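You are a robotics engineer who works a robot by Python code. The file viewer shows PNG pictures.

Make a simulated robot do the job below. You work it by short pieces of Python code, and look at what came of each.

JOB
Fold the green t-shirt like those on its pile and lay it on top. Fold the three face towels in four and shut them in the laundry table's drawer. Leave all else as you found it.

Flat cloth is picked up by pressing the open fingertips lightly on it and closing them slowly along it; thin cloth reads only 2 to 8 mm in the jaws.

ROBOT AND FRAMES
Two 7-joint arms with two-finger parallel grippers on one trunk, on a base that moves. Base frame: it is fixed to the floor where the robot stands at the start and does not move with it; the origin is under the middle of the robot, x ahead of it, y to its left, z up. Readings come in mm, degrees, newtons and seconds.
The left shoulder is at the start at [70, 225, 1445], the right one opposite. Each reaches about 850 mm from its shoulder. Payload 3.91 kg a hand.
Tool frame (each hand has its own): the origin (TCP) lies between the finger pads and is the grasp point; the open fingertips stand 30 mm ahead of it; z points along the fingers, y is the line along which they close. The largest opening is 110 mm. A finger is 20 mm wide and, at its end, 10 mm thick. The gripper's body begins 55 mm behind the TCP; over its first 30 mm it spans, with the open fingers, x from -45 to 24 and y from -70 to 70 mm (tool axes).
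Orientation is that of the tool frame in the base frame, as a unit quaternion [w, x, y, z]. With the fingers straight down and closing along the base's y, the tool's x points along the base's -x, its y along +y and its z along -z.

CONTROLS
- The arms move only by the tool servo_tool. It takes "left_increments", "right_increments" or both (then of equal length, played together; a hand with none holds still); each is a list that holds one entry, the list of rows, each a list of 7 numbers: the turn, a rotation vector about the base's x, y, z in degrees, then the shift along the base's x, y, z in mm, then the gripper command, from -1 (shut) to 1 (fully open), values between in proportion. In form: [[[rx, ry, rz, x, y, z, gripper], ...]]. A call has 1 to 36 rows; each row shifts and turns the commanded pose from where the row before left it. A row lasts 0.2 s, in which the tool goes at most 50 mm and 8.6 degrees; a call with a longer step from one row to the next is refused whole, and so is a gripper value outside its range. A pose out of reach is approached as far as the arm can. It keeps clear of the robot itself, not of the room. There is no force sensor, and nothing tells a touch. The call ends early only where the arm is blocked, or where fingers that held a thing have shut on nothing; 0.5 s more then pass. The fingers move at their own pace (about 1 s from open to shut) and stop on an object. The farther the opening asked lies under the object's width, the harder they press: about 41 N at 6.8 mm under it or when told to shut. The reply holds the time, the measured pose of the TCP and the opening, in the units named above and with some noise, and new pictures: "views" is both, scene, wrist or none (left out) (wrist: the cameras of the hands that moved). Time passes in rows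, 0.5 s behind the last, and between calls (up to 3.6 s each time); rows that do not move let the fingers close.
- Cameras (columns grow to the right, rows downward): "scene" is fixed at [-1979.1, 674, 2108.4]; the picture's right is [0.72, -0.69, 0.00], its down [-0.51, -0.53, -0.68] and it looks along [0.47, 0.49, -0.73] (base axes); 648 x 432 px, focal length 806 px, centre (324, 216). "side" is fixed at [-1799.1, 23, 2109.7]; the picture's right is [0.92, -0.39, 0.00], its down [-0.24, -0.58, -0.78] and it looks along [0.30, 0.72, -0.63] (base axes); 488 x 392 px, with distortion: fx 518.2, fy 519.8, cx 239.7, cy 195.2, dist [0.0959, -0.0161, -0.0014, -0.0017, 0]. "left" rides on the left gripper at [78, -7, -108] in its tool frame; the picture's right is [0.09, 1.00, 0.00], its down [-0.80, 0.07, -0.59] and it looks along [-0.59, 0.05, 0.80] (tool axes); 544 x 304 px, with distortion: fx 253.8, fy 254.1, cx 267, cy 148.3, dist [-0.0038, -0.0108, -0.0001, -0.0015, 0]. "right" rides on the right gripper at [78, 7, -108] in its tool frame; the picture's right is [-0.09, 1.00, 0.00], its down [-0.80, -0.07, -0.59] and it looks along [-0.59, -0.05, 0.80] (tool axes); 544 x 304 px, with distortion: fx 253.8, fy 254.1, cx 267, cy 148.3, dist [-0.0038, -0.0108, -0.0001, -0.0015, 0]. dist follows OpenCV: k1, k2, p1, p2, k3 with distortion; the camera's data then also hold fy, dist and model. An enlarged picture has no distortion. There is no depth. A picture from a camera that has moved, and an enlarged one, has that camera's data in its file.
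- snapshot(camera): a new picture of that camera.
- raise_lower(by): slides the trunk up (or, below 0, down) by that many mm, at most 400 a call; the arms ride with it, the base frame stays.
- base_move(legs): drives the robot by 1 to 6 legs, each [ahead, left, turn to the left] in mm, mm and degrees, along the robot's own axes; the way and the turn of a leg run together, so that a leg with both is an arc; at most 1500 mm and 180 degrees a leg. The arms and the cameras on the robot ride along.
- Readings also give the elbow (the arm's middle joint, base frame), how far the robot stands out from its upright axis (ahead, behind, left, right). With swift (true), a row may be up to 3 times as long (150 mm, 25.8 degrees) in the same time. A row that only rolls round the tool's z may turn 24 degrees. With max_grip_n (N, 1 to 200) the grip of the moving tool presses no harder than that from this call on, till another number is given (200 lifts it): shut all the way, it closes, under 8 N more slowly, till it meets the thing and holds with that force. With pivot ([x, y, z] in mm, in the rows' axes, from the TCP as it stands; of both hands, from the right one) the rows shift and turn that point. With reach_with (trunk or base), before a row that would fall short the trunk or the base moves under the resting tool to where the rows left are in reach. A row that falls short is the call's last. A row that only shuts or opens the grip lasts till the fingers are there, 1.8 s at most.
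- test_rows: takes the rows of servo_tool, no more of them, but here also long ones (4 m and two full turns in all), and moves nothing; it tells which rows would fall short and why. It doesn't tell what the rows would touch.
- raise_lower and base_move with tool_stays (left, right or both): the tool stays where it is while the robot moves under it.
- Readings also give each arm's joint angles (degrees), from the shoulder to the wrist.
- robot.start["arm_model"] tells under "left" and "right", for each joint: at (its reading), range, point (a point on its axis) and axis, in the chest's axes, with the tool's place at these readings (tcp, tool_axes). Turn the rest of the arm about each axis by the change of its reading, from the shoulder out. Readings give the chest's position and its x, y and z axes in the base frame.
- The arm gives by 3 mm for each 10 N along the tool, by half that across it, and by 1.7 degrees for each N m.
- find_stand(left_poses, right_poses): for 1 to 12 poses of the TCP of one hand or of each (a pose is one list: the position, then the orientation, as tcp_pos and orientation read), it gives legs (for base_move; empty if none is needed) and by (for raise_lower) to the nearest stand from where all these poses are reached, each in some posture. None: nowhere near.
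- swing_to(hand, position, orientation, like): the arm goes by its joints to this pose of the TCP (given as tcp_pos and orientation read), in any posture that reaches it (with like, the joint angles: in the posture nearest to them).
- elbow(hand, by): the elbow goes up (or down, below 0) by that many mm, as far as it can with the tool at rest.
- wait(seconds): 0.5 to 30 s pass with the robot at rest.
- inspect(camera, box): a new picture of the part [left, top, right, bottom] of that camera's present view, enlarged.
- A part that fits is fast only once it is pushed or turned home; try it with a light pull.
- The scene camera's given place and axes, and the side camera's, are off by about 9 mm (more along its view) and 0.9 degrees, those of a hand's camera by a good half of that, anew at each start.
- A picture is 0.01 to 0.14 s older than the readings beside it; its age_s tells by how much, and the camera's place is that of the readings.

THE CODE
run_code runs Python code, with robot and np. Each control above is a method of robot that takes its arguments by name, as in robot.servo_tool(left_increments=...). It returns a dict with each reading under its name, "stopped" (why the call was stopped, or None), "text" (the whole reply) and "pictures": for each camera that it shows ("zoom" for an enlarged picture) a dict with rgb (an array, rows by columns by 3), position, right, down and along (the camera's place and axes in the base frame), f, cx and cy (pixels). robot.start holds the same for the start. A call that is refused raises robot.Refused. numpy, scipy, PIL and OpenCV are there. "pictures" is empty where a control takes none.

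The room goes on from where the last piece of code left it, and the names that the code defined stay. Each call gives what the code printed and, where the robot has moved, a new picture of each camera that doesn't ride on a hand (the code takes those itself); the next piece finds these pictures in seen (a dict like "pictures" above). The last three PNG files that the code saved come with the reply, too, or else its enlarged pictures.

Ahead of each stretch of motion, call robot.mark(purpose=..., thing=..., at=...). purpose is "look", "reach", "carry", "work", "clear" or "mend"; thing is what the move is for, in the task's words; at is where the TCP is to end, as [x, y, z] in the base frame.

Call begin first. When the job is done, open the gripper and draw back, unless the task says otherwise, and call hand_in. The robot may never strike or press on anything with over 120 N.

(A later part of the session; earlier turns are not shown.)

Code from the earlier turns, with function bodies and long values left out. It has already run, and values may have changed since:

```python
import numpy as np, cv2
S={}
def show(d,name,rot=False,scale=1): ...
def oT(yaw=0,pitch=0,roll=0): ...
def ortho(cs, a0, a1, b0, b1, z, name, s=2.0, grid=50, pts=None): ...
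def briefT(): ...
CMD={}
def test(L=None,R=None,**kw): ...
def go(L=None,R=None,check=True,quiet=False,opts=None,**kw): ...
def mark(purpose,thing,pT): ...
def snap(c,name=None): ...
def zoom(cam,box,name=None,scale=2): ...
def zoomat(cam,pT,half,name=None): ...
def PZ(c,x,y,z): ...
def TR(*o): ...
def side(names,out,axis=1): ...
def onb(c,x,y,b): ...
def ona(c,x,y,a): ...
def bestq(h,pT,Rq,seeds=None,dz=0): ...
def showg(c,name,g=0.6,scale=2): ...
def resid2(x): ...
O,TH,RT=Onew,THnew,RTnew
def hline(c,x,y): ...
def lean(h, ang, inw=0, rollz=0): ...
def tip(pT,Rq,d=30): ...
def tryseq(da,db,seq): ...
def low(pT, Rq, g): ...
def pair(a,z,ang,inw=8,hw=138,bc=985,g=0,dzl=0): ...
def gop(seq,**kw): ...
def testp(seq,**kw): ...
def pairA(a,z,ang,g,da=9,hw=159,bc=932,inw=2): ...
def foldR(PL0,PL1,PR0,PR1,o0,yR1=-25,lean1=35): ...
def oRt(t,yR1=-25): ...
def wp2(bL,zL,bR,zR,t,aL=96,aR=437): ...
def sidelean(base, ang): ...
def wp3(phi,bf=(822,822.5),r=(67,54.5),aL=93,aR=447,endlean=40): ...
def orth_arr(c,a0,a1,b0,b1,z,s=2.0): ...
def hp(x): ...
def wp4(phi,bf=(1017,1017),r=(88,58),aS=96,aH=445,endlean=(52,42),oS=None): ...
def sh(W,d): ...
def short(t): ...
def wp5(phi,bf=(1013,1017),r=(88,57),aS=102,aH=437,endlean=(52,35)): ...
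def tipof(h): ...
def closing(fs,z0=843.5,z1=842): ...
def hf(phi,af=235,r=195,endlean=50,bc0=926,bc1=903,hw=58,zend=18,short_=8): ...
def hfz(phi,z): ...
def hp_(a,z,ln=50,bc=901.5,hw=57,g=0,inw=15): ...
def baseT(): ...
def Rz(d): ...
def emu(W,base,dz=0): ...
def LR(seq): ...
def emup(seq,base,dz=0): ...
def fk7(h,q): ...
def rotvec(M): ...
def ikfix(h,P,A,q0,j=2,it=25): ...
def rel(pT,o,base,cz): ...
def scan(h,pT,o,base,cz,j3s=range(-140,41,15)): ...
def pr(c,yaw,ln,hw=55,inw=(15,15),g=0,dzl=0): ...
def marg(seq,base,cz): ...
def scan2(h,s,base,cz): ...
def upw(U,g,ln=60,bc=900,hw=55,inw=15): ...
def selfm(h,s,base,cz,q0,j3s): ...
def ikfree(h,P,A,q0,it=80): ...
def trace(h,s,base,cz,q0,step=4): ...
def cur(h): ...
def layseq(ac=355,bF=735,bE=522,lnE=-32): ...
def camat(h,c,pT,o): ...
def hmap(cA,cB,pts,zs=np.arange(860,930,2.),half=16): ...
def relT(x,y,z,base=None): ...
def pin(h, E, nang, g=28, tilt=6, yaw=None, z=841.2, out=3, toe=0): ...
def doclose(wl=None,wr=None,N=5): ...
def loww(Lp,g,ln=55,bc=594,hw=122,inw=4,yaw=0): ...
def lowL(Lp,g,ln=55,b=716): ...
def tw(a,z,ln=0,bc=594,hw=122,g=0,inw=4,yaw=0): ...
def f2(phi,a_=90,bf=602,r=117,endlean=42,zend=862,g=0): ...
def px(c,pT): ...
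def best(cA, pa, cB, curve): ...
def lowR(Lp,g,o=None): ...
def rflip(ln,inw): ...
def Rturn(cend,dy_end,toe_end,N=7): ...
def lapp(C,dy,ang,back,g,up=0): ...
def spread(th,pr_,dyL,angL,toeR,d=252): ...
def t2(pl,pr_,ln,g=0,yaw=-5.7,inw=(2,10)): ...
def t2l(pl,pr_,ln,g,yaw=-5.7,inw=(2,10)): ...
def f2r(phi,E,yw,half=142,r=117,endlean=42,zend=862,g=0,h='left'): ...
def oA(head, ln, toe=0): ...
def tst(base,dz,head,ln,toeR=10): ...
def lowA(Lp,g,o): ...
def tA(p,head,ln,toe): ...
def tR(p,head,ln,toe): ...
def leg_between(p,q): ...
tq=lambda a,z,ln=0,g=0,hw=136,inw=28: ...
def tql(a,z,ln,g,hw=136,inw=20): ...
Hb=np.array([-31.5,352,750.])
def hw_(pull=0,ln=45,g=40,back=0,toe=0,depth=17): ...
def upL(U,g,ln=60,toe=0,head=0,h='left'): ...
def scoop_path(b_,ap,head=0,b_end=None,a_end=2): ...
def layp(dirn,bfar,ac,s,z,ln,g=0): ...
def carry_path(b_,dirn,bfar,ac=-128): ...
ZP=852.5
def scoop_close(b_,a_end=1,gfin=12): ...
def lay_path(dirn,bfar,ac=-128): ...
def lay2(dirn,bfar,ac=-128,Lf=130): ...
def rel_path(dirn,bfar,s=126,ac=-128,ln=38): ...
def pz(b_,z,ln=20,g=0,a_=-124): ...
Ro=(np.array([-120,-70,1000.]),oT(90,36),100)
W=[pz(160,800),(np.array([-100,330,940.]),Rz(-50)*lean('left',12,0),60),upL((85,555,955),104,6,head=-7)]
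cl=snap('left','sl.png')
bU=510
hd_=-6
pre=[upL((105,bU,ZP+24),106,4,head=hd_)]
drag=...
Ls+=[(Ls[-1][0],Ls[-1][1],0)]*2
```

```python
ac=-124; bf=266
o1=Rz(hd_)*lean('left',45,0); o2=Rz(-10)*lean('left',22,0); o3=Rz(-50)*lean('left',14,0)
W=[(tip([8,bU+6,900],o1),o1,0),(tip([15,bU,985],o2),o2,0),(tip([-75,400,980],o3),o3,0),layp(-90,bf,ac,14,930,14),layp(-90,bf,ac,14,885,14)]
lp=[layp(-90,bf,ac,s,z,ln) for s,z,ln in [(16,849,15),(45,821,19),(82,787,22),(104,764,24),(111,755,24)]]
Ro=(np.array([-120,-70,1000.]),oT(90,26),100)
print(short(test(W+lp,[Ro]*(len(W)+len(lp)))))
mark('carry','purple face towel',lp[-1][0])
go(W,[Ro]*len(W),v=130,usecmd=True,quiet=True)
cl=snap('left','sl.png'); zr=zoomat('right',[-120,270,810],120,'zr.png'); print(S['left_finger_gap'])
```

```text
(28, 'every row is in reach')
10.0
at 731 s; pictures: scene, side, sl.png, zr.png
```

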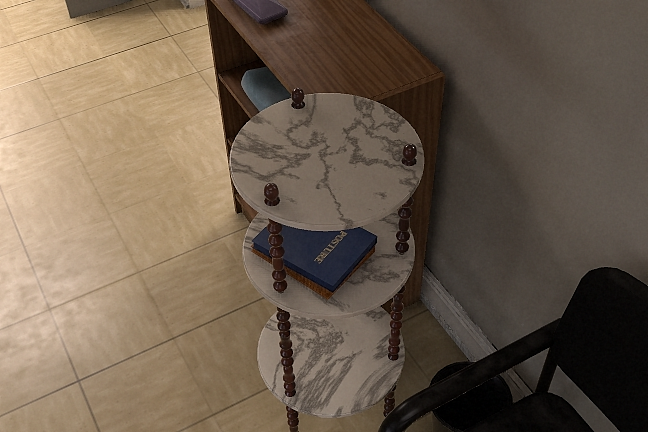

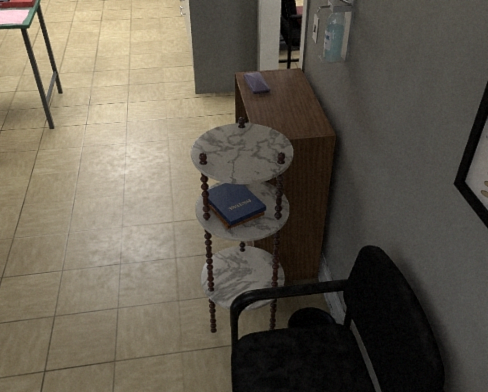

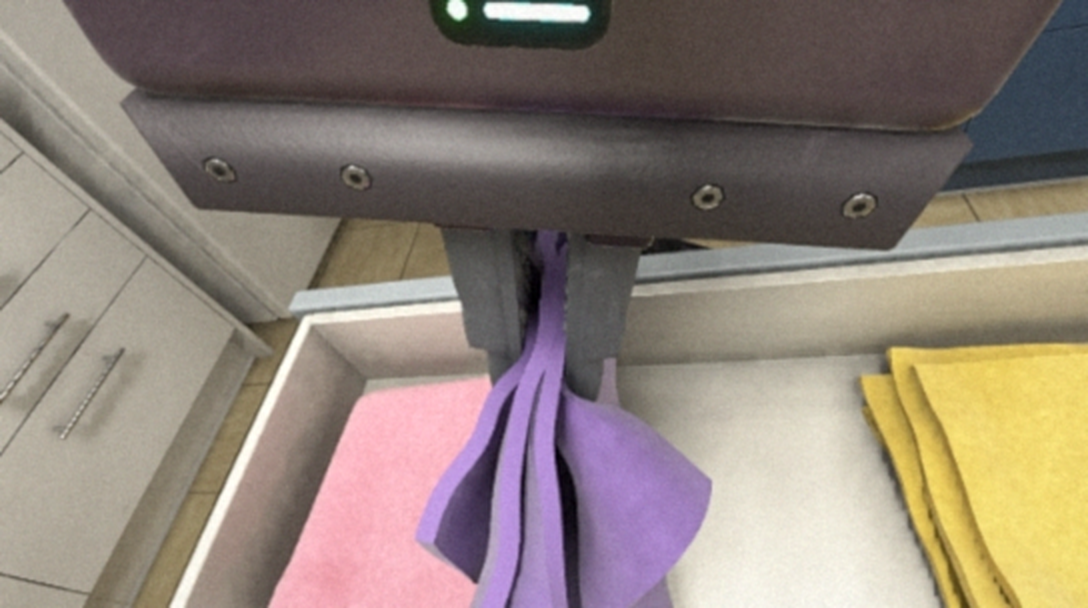

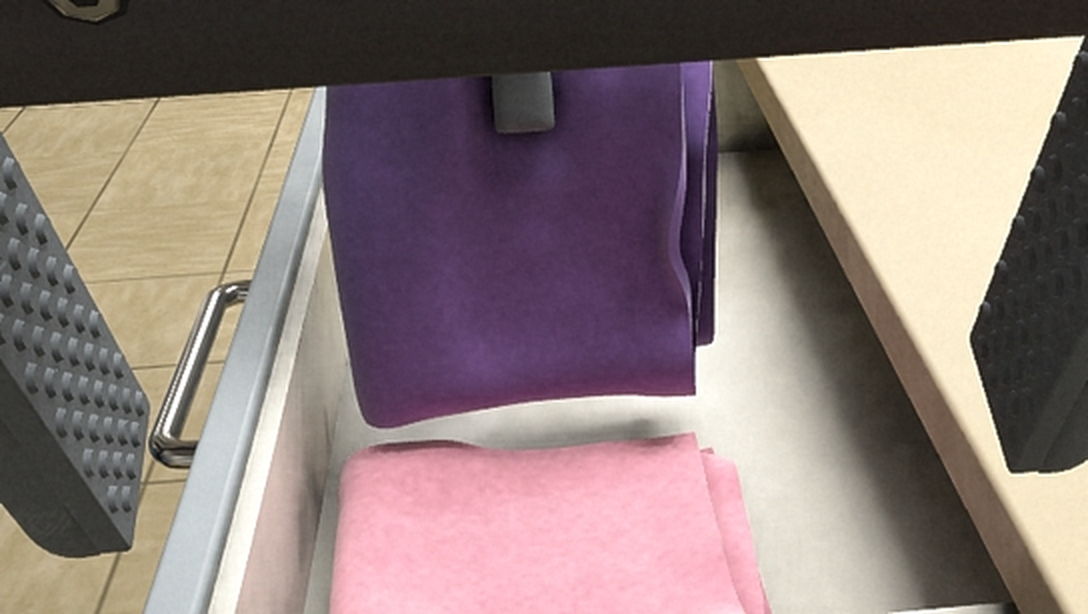

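```python
lp=[layp(-90,bf,ac,s,z,ln) for s,z,ln in [(20,849,15),(47,821,19),(82,787,22),(104,764,24),(111,755,24)]]
go(lp,None,v=90,usecmd=True)
cl=snap('left','sl.png'); zr=zoomat('right',[-120,340,760],110,'zr.png')
```

```text
left [-123.   388.6  781.9] z [ 0.   -0.4  -0.91] y [ 0.01 -0.91  0.4 ] gap 10.0 J [53.1, 25.5, -117.9, 56.0, -21.5, 12.7, -52.5] elb [-269.  589. 1260.]
right [-120.   -69.2 1001.3] z [ 0.    0.44 -0.9 ] y [-1.  0. -0.] gap 100.8 J [54.0, 67.8, -78.7, 87.8, -59.4, 12.9, 15.9] elb [-382. -244. 1361.]
t 733.2 base [-561.  254.] -0.4 chest z 1434.6 stopped None
at 733 s; pictures: scene, side, sl.png, zr.png
```

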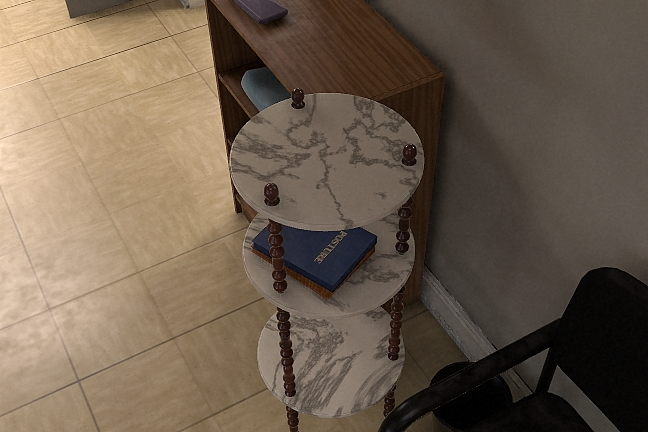

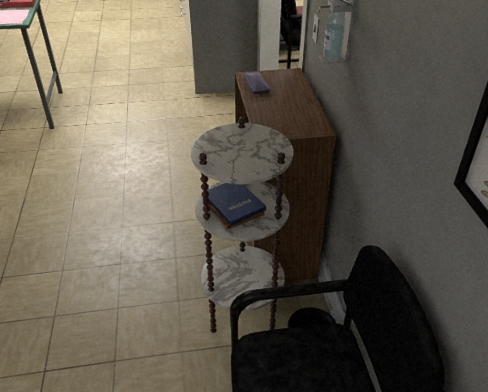

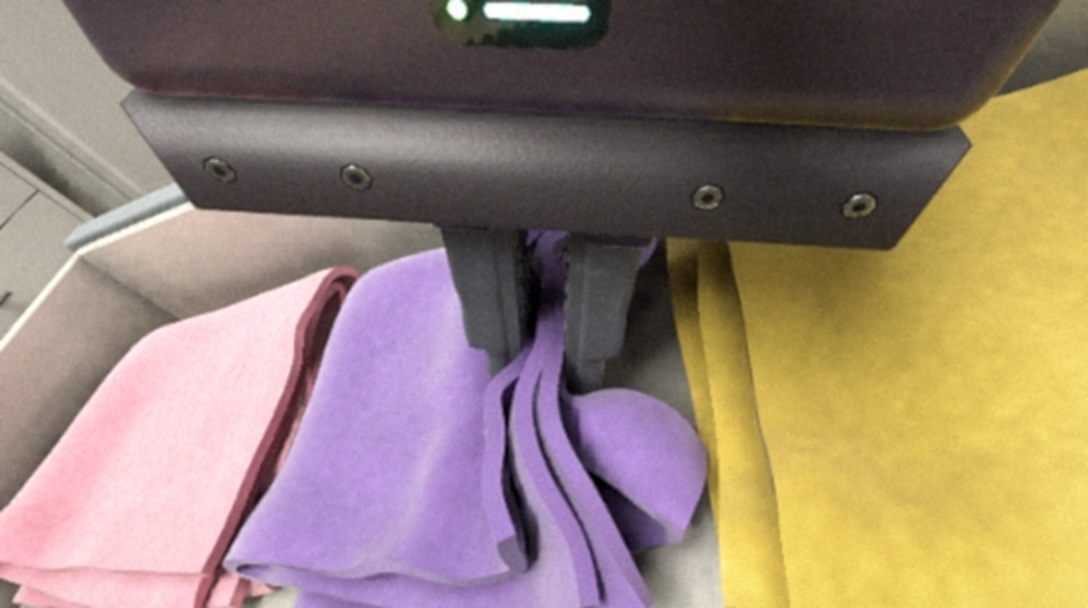

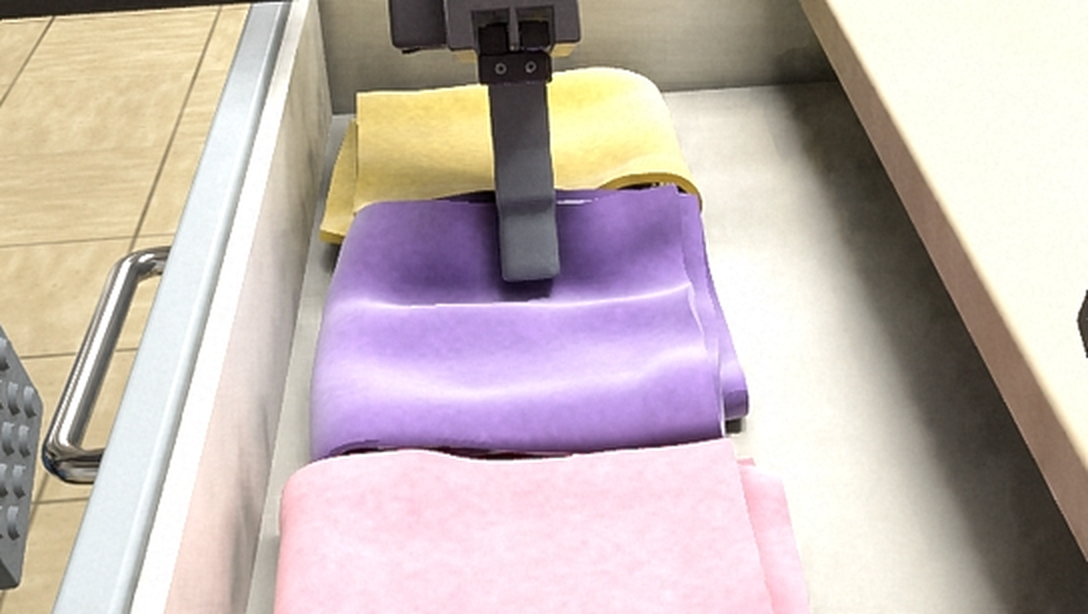

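```python
zl=zoom('left',[480,350,800,608],'zl.png')
print(PZ(cl,683,537,733),PZ(cl,705,470,738),PZ(cl,640,390,745),PZ(cl,630,552,733),PZ(cl,600,480,750))
```

```text
[-79.8 413.1 733. ] [-95.8 421.2 738. ] [-118.7  405.2  745. ] [-76.  398.4 733. ] [-90.3 395.2 750. ]
at 733 s; pictures: zl.png
```

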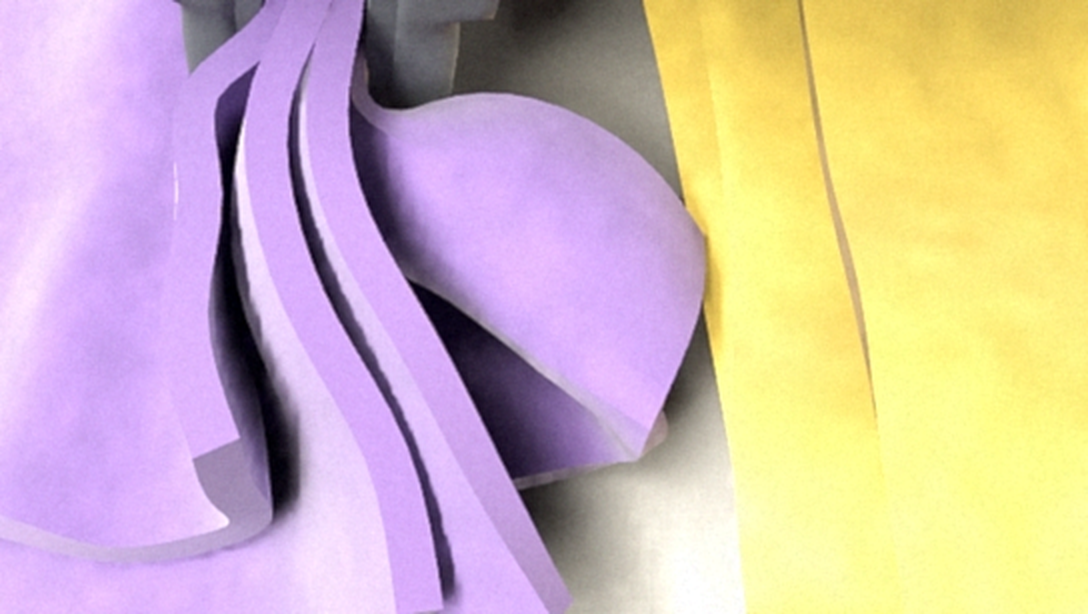

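```python
def upS(U,g,ln):
    o=Rz(-90)*lean('left',ln,0); Rt=RT.inv()*o; y=Rt.apply([0,1,0]); y=y if y[1]<0 else -y
    return (np.array(U,float)-y*g/2-30*Rt.apply([0,0,1]),o,g)
U0=np.array([ac,bf+111-4.6,757.0])
W=[upS(U0,18,22),upS(U0+[0,0,1],27,18),upS(U0+[0,0,3],36,13),upS(U0+[0,0,4],44,9),upS(U0+[0,0,4],44,9)]
mark('clear','purple face towel',[ac,400,900])
go(W,None,n=[1]*5,usecmd=True,ease=False)
cl=snap('left','sl.png'); zr=zoomat('right',[-120,370,760],90,'zr.png')
```

```text
left [-123.2  397.5  786.5] z [-0.   -0.16 -0.99] y [ 0.   -0.99  0.16] gap 44.5 J [58.2, 21.0, -122.6, 59.4, -31.8, -0.1, -45.4] elb [-248.  568. 1275.]
right [-120.   -69.1 1001.4] z [ 0.    0.44 -0.9 ] y [-1.  0. -0.] gap 100.8 J [54.0, 67.8, -78.7, 87.9, -59.4, 12.9, 16.0] elb [-381. -245. 1361.]
t 734.8 base [-561.  254.] -0.4 chest z 1434.5 stopped None
at 735 s; pictures: scene, side, sl.png, zr.png
```

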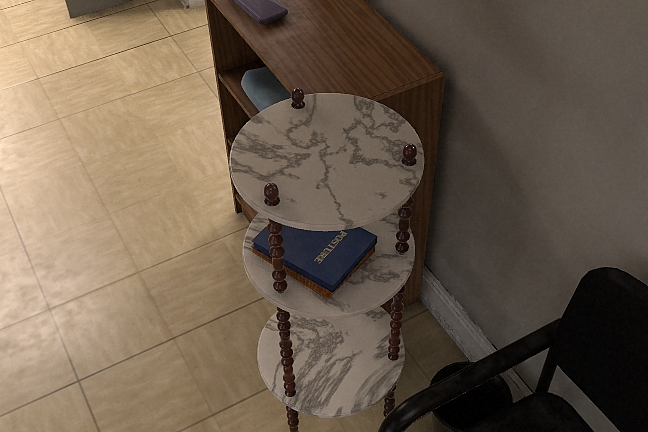

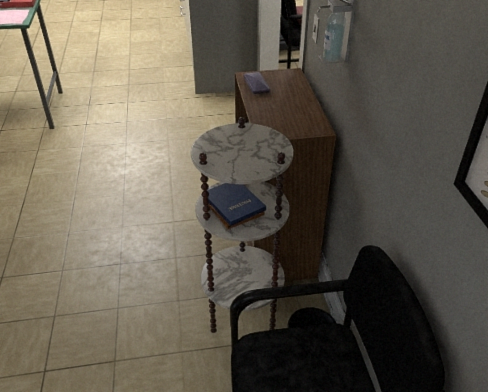

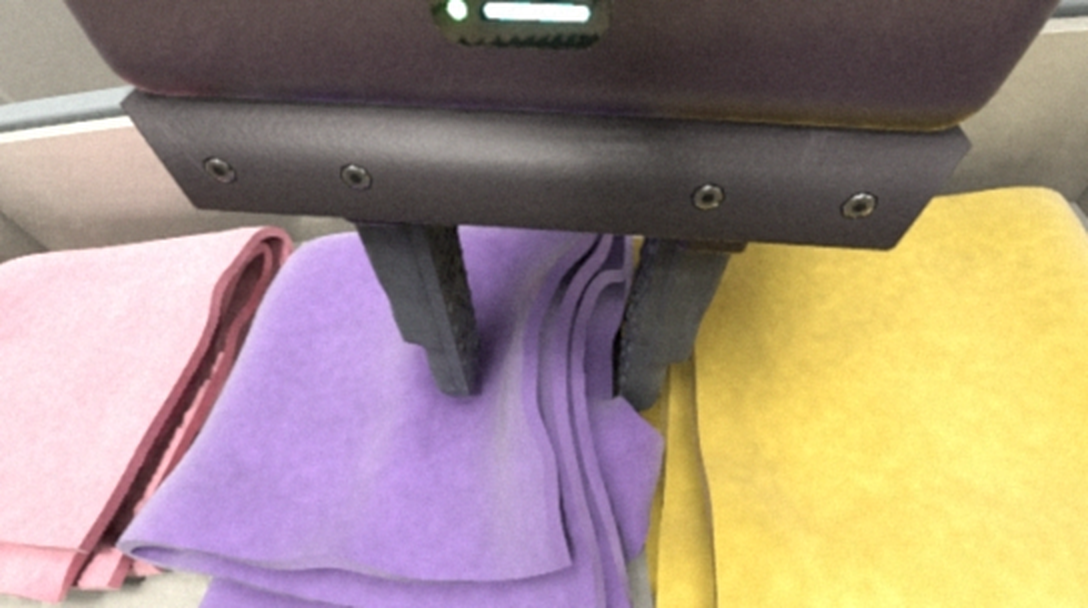

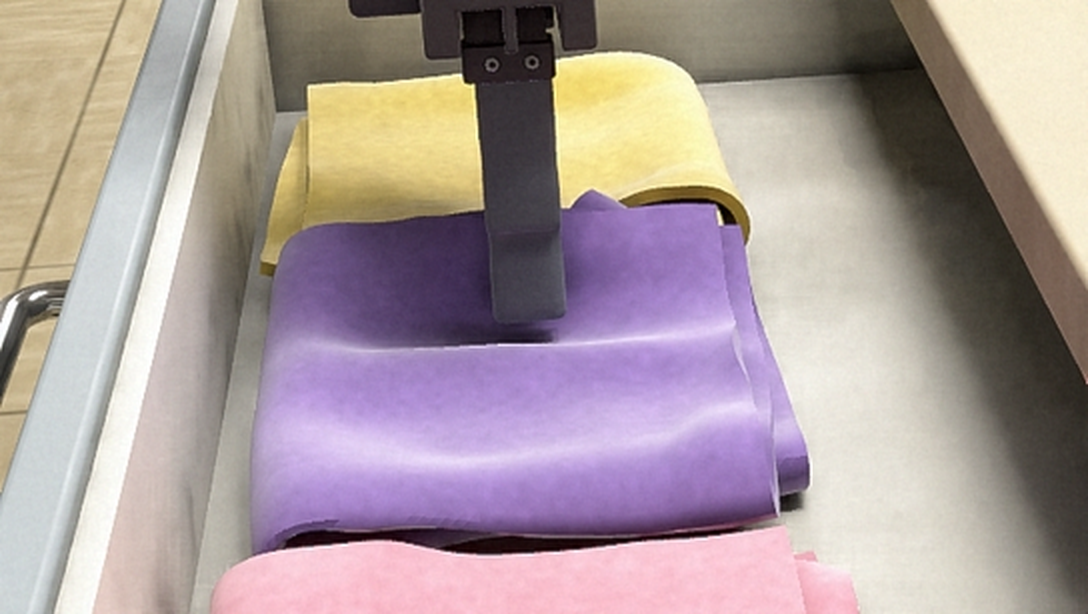

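```python
import inspect as _i
print(briefT() if True else '')
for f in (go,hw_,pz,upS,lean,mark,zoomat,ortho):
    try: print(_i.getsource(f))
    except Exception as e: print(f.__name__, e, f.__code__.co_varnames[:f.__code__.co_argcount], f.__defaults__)
zoomat('right',np.array([-125,370,750.]),70,'z1.png')
snap('left','l1.png')
```

```text
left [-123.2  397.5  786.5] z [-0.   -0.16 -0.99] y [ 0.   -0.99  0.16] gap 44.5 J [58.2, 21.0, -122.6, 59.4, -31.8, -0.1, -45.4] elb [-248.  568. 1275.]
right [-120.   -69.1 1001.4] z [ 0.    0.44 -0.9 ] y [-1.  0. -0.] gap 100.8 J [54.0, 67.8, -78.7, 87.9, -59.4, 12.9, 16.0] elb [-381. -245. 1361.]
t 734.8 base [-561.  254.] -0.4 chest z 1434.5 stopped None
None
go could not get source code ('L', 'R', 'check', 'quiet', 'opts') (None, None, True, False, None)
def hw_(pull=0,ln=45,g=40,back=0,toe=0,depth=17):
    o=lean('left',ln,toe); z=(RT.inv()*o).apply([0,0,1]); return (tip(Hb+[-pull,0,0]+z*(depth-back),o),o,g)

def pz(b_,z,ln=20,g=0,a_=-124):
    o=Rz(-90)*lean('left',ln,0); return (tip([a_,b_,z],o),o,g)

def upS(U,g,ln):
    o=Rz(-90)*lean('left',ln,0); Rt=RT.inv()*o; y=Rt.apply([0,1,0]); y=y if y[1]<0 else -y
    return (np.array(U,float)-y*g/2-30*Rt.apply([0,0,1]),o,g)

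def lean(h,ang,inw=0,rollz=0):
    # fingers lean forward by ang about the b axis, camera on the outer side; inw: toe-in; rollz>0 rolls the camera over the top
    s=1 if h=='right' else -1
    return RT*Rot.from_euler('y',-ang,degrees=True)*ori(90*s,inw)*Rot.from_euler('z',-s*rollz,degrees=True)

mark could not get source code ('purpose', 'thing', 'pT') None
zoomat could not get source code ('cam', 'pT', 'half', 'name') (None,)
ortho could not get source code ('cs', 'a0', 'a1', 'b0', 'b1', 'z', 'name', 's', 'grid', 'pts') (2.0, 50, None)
at 735 s; pictures: z1.png, l1.png
```

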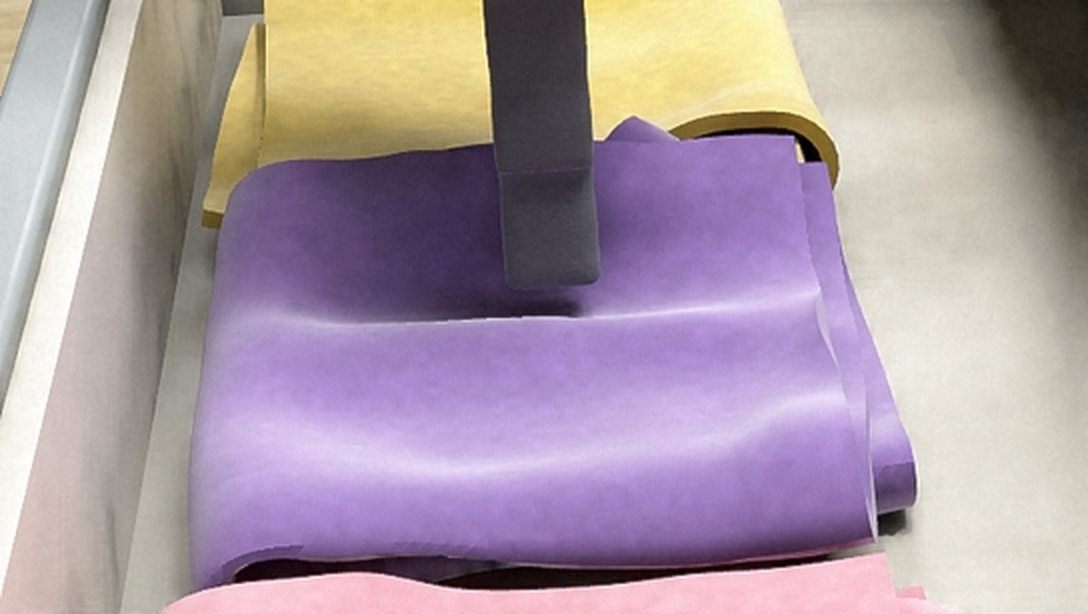

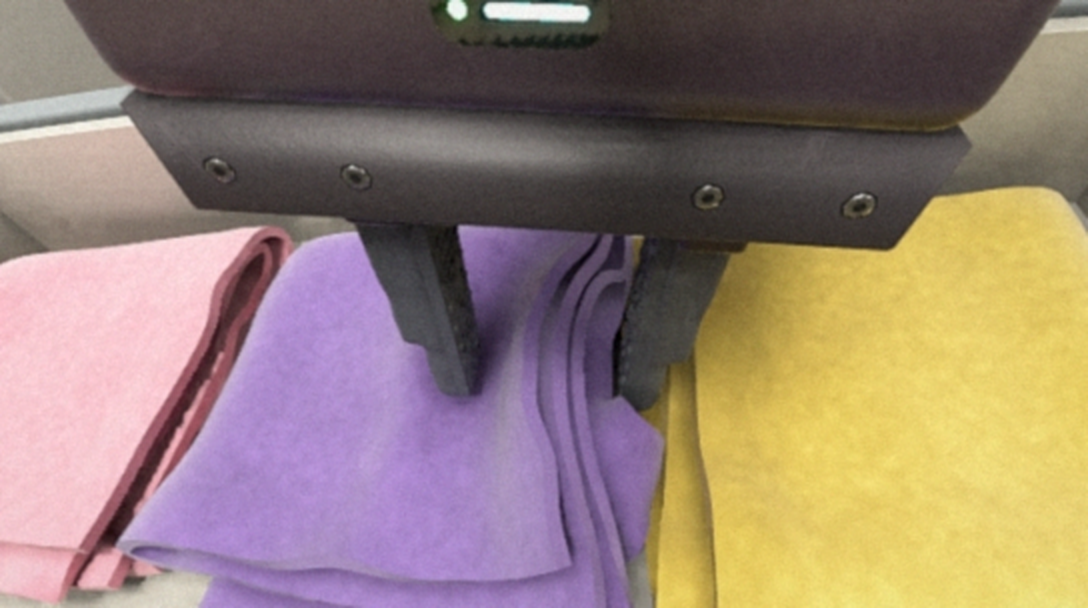

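```python
import dis
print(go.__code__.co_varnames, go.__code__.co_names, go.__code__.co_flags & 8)
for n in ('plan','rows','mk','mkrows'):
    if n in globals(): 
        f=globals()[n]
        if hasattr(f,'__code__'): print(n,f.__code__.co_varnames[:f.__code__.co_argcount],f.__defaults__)
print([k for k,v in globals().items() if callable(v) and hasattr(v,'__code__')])
print(Hb, CMD)
zoom('left',[250,100,400,290],'l2.png')
```

```text
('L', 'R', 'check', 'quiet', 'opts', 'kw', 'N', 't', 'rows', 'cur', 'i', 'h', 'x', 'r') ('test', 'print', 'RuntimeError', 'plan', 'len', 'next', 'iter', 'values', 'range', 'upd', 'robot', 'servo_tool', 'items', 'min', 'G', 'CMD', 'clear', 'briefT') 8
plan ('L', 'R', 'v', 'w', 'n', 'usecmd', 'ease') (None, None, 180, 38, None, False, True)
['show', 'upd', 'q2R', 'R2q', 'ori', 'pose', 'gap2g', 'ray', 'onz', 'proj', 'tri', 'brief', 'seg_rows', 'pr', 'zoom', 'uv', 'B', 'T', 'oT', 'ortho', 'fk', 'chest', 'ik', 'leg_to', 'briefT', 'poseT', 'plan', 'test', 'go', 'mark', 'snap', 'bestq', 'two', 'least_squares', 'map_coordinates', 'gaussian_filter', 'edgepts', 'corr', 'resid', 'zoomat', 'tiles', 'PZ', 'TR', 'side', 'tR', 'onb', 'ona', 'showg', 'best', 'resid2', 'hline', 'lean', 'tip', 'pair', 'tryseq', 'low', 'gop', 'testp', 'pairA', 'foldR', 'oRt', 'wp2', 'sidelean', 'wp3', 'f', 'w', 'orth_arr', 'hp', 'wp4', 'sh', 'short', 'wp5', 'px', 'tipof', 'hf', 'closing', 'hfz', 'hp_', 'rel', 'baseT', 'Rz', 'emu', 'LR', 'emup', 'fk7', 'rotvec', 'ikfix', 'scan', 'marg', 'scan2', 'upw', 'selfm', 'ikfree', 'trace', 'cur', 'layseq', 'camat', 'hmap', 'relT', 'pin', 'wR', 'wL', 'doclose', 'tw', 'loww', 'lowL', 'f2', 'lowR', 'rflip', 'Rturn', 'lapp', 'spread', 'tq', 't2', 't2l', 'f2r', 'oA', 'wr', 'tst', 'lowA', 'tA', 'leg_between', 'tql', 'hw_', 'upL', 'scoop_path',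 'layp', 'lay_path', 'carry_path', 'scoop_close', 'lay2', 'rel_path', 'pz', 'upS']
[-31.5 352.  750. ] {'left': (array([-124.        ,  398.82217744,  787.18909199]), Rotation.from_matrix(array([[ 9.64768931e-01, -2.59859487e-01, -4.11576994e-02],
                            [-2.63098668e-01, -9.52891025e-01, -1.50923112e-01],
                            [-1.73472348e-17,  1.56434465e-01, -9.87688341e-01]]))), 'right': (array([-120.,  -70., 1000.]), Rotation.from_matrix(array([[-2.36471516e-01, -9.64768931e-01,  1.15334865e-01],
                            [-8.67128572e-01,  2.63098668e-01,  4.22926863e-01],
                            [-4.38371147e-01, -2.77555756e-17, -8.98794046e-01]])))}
at 735 s; pictures: l2.png
```

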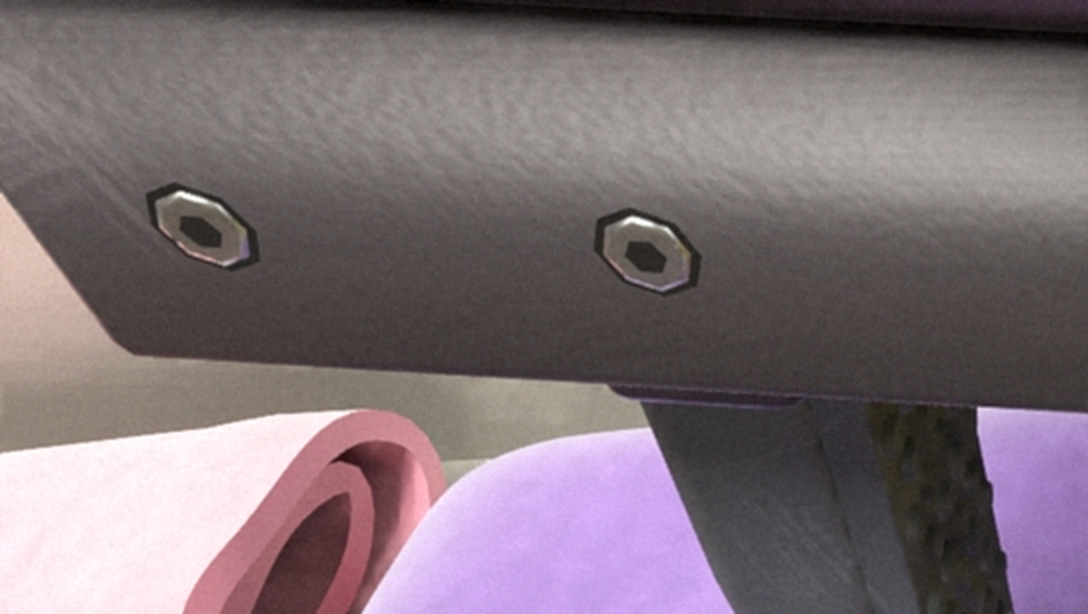

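```python
o=Rz(-90)*lean('left',9,0)
mark('clear','purple face towel',np.array([-124,420,880.]))
go(L=[(np.array([-124,409,799.]),o,44),(np.array([-124,416,825.]),o,44)],v=45)
go(L=[(np.array([-124,420,880.]),o,44)],v=120)
zoomat('right',np.array([-125,370,750.]),80,'z1.png')
snap('left','l1.png')
```

```text
left [-123.6  416.6  825.6] z [ 0.   -0.15 -0.99] y [-0.   -0.99  0.15] gap 44.5 J [63.7, 28.3, -122.1, 70.6, -34.4, -2.5, -45.3] elb [-247.  602. 1305.]
right [-120.1  -69.  1001.4] z [ 0.    0.44 -0.9 ] y [-1.  0. -0.] gap 100.8 J [54.0, 67.8, -78.7, 87.8, -59.4, 12.9, 15.9] elb [-382. -244. 1361.]
t 736.2 base [-561.  254.] -0.4 chest z 1434.5 stopped None
left [-124.5  420.   879.8] z [ 0.   -0.15 -0.99] y [ 0.   -0.99  0.15] gap 44.5 J [70.1, 34.9, -120.4, 82.6, -39.7, -5.5, -42.6] elb [-249.  633. 1338.]
right [-120.2  -69.1 1001.4] z [ 0.    0.44 -0.9 ] y [-1. -0. -0.] gap 100.8 J [54.0, 67.8, -78.7, 87.8, -59.4, 12.9, 15.9] elb [-382. -244. 1361.]
t 737.2 base [-561.  254.] -0.4 chest z 1434.5 stopped None
at 737 s; pictures: scene, side, z1.png, l1.png
```

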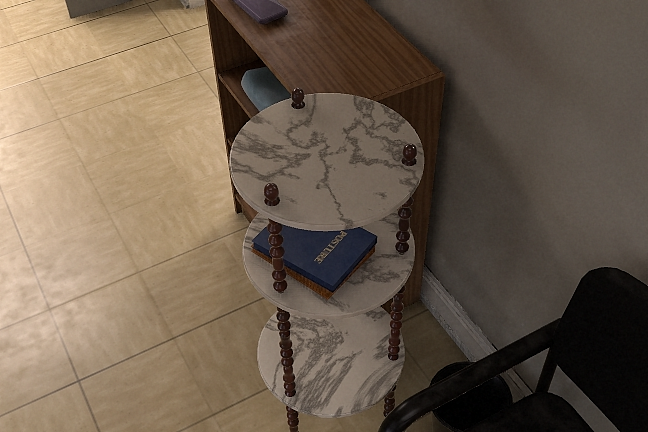

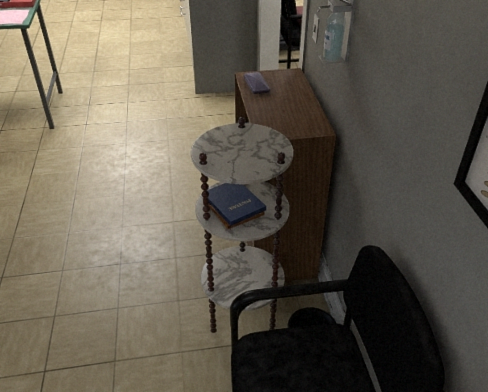

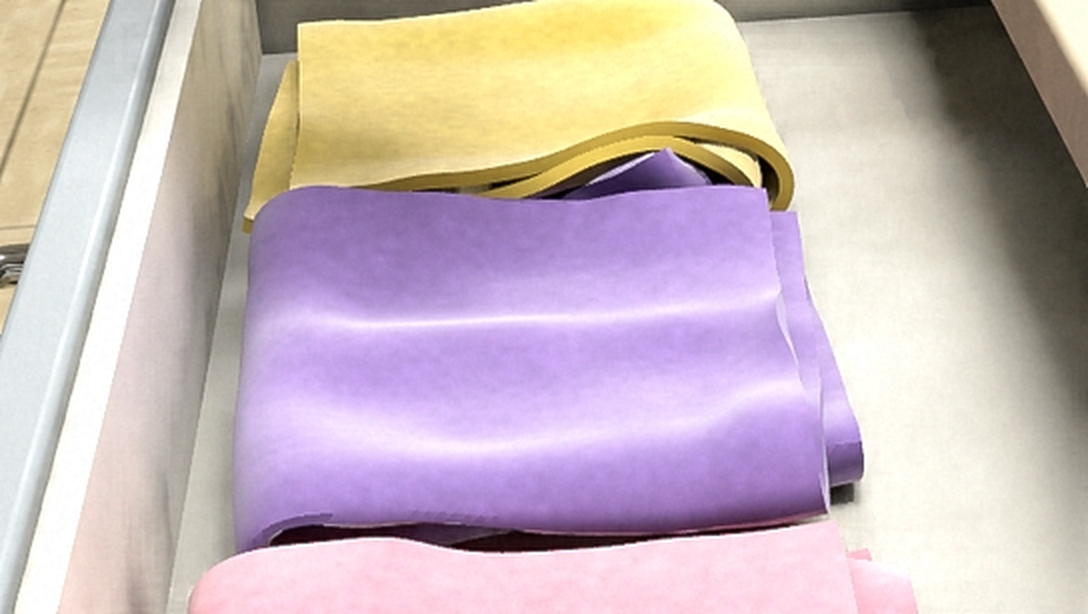

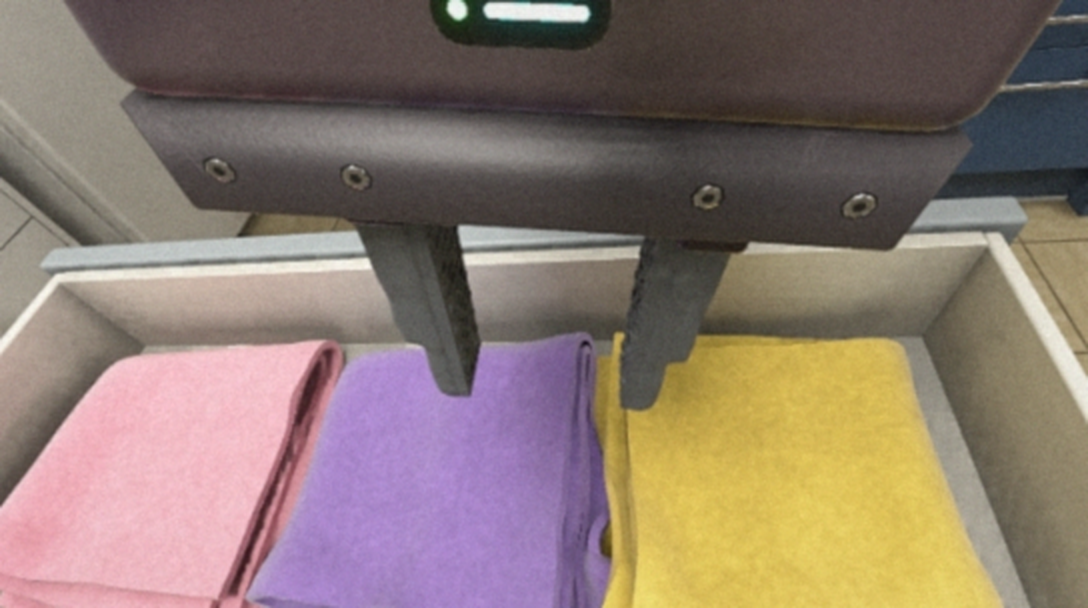

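```python
zoomat('right',np.array([-100,415,750.]),35,'z1.png')
zoom('left',[170,0,330,90],'l2.png')
zoom('left',[130,0,400,150],'l3.png')
```

```text
at 737 s; pictures: z1.png, l2.png, l3.png
```

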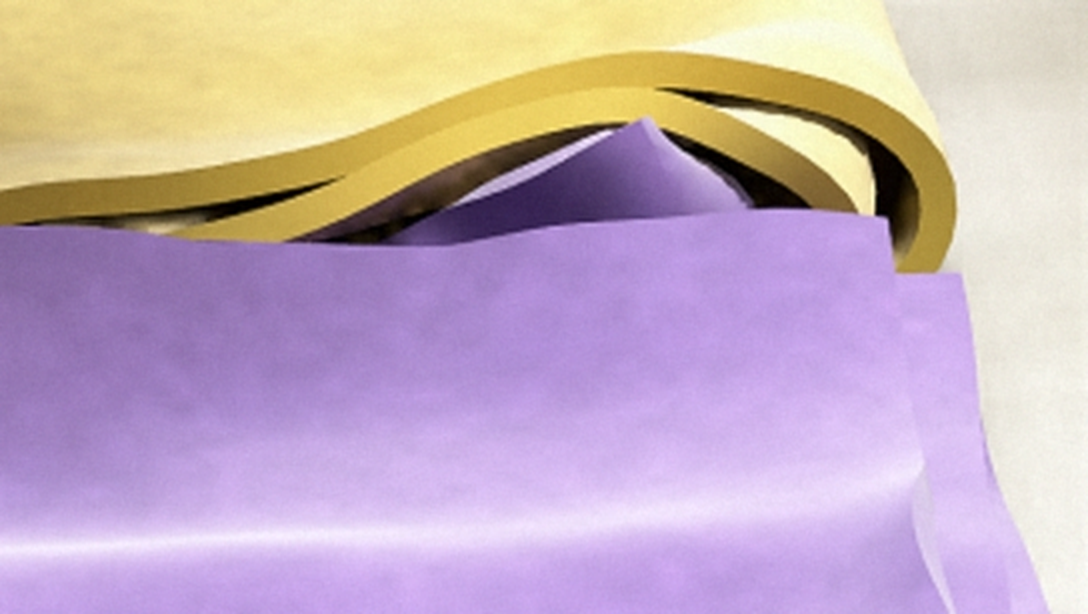

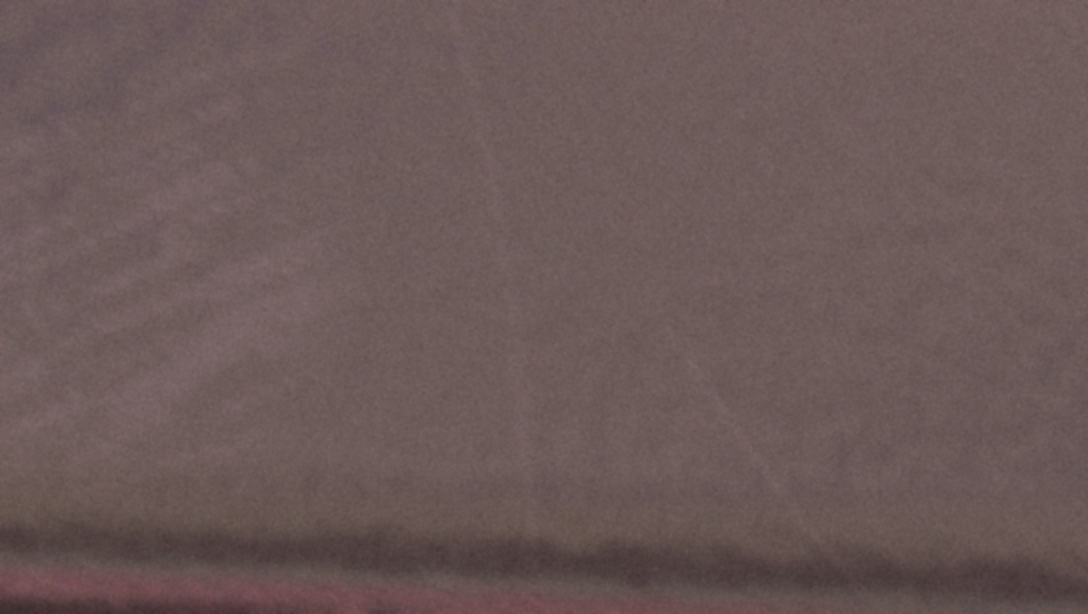

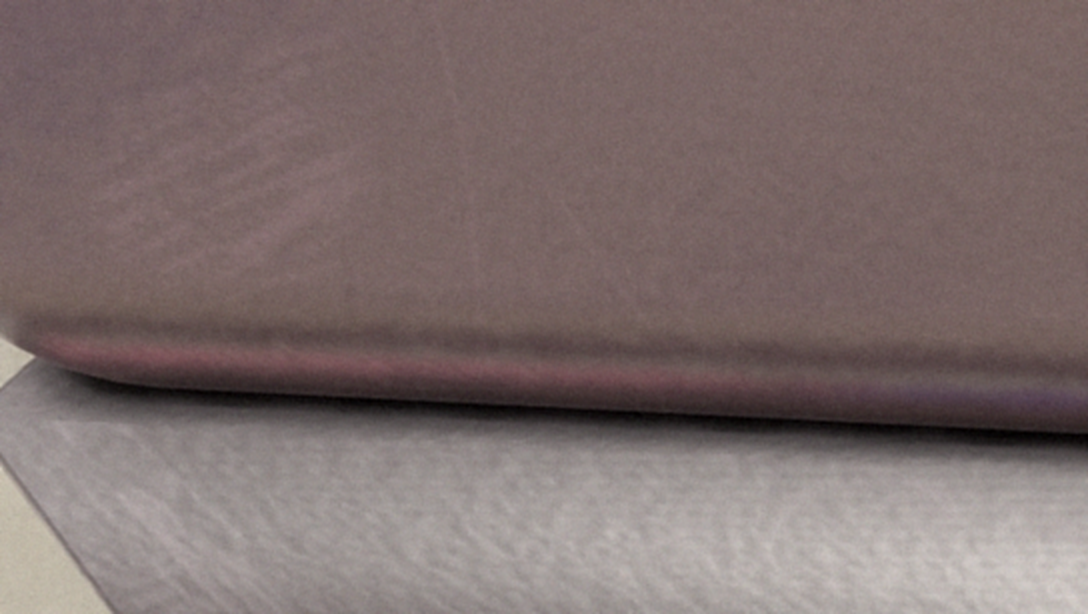

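```python
zoom('left',[440,440,740,608],'l2.png')
zoom('left',[220,320,740,608],'l3.png')
snap('right','r1.png')
for x,y in ((605,530),(590,600),(250,600),(560,600)):
    print((x,y),PZ('left',x,y,750))
```

```text
Traceback (most recent call last):
  File "code350", line 5, in <module>
    print((x,y),PZ('left',x,y,750))
                ~~^^^^^^^^^^^^^^^^
  File "code6", line 11, in uv
    H,W=c['rgb'].shape[:2]
        ~^^^^^^^
TypeError: string indices must be integers, not 'str'
at 737 s; pictures: l2.png, l3.png, r1.png
```

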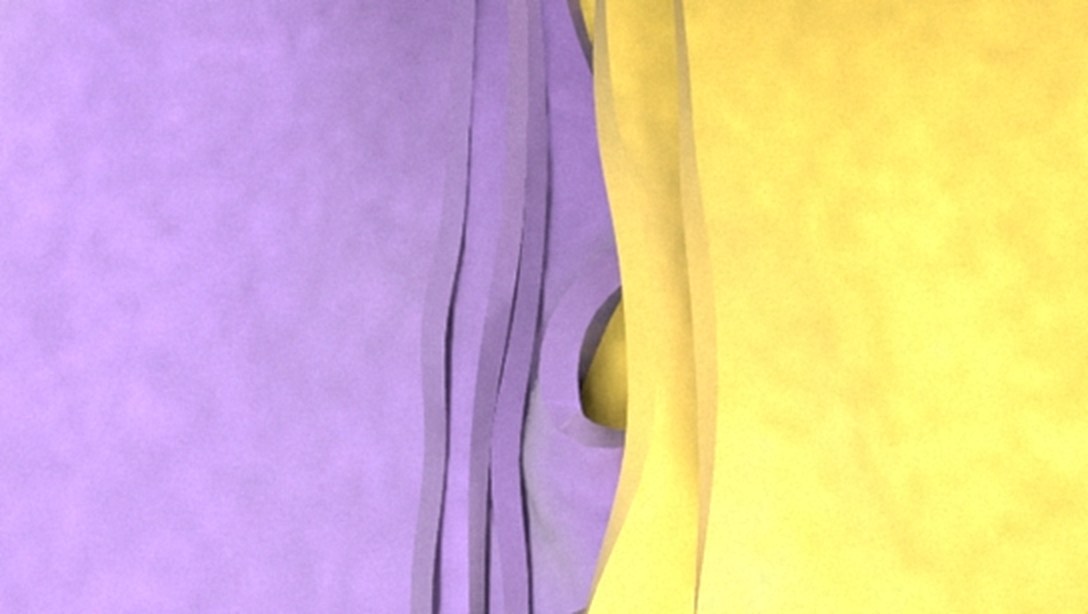

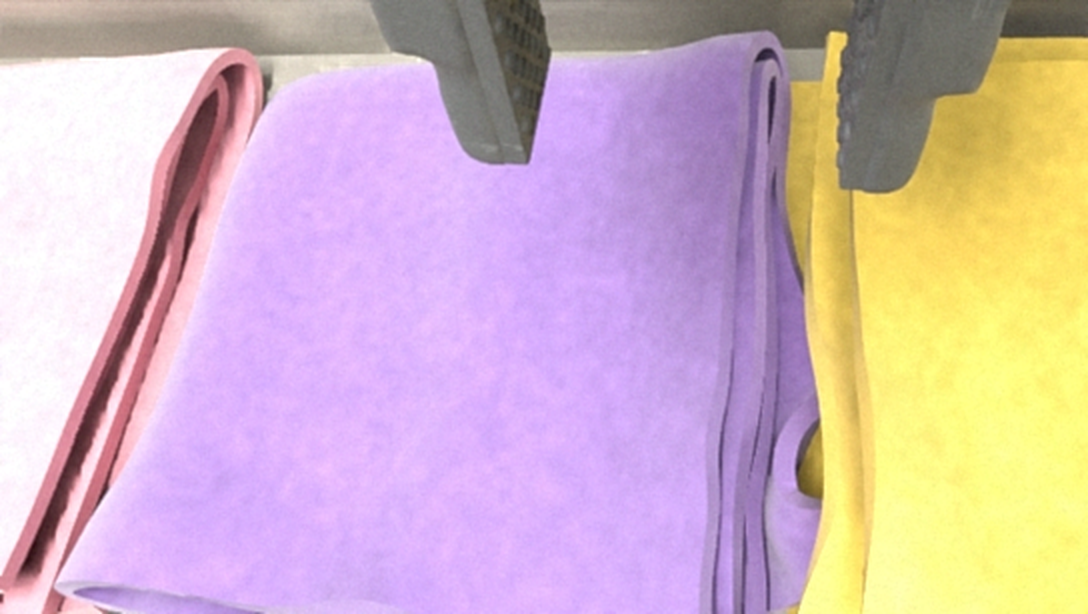

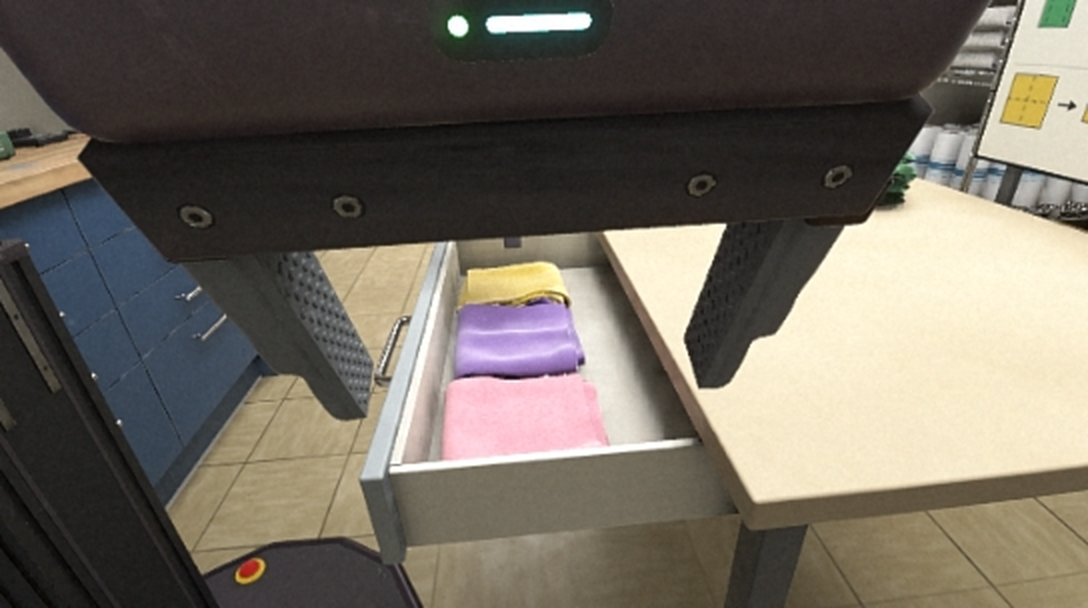

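```python
cR=zoomat('right',np.array([-100,415,750.]),35,'z1.png')
cL=zoom('left',[440,440,740,608],'l2.png')
print(type(cR),type(cL))
print('peak',TR((cR,648,120),(cL,555,425)))
print('yellow top at hump',TR((cR,648,52),(cL,716,440)))
for z in (745,755,765,775): print(z,PZ(cR,648,120,z),PZ(cL,555,425,z), PZ(cR,888,217,z))
```

```text
<class 'dict'> <class 'dict'>
peak (array([-88.4, 425.2, 768.4]), [0.0, 0.0])
yellow top at hump (array([-87.6, 442.6, 768.9]), [0.4, 0.4])
745 [-85.8 473.6 745. ] [-92.9 423.  745. ] [-59.5 442.8 745. ]
755 [-86.9 453.  755. ] [-91.  423.9 755. ] [-61.5 423.1 755. ]
765 [-88.1 432.3 765. ] [-89.1 424.9 765. ] [-63.4 403.5 765. ]
775 [-89.2 411.7 775. ] [-87.2 425.8 775. ] [-65.4 383.8 775. ]
at 737 s; pictures: z1.png, l2.png
```

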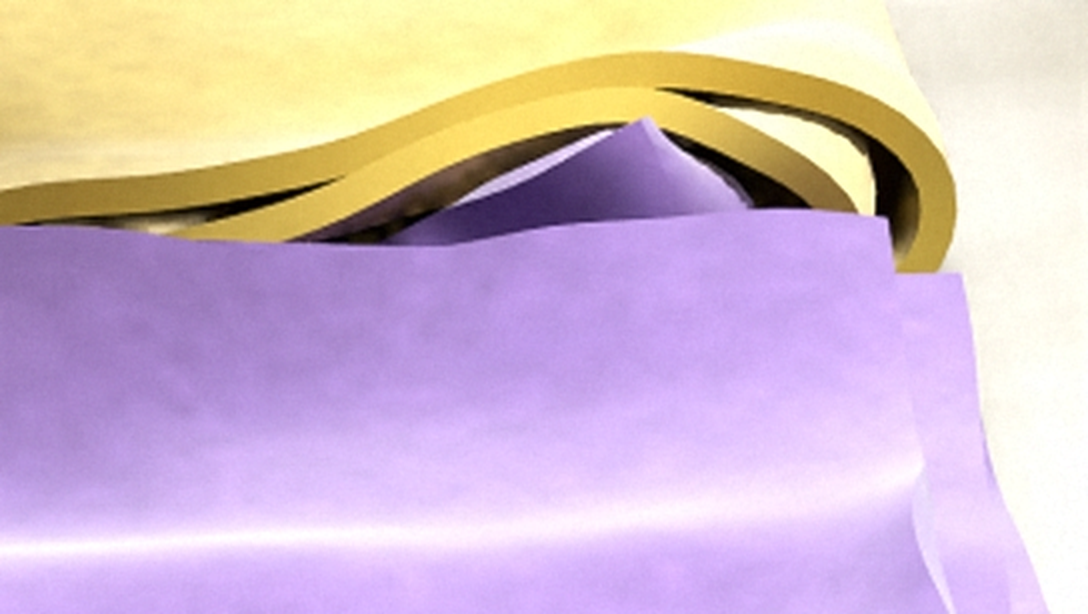

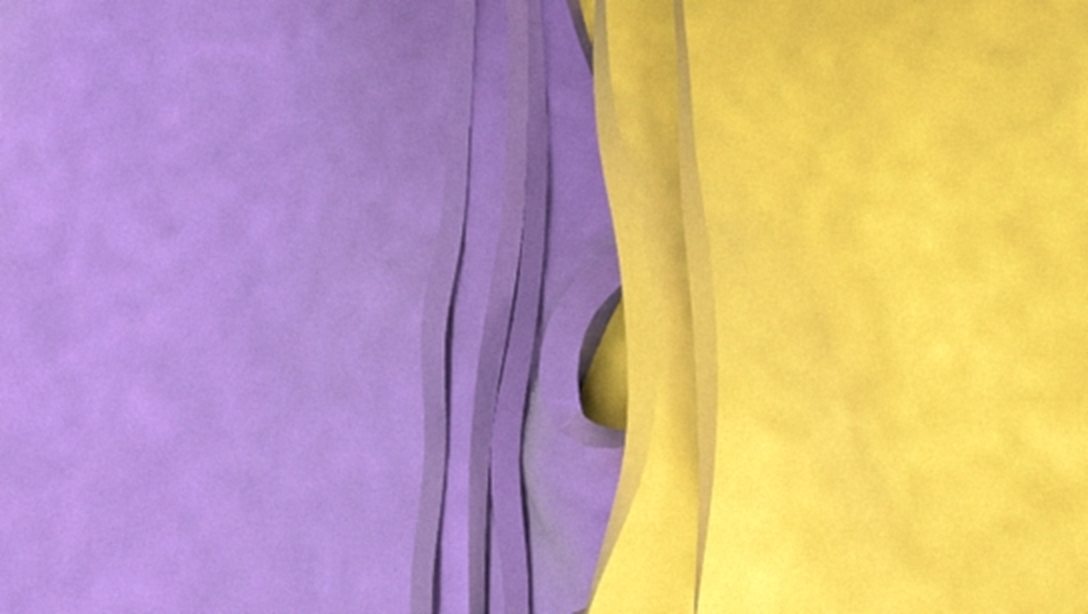

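```python
w=pz(430,755,ln=9,a_=-89)
mark('work','purple face towel',w[0])
go(L=[pz(421,790,ln=9,a_=-90)],v=80)
go(L=[pz(423,772,ln=9,a_=-89),w],v=25)
print(tipof('left'))
zoomat('right',np.array([-110,400,750.]),60,'z1.png')
snap('left','l1.png')
```

```text
left [-89.3 425.3 819.7] z [-0.01 -0.16 -0.99] y [-0.   -0.99  0.16] gap 0.0 J [62.6, 24.7, -120.8, 60.4, -35.6, 3.8, -48.5] elb [-243.  585. 1297.]
right [-119.8  -69.3 1001.3] z [ 0.    0.44 -0.9 ] y [-1.  0. -0.] gap 100.8 J [54.0, 67.9, -78.7, 87.9, -59.4, 12.9, 16.0] elb [-381. -245. 1361.]
t 738.7 base [-561.  254.] -0.4 chest z 1434.6 stopped None
left [-89.3 434.6 784.8] z [ 0.   -0.16 -0.99] y [-0.   -0.99  0.16] gap 0.0 J [57.6, 20.8, -121.6, 50.1, -32.1, 7.3, -51.1] elb [-250.  566. 1272.]
right [-120.   -69.3 1001.3] z [ 0.    0.44 -0.9 ] y [-1.  0. -0.] gap 100.8 J [54.0, 67.9, -78.7, 87.9, -59.4, 12.9, 16.0] elb [-381. -245. 1361.]
t 740.6 base [-561.  254.] -0.4 chest z 1434.6 stopped None
[-89.29077646 429.75195047 755.19935609]
at 741 s; pictures: scene, side, z1.png, l1.png
```

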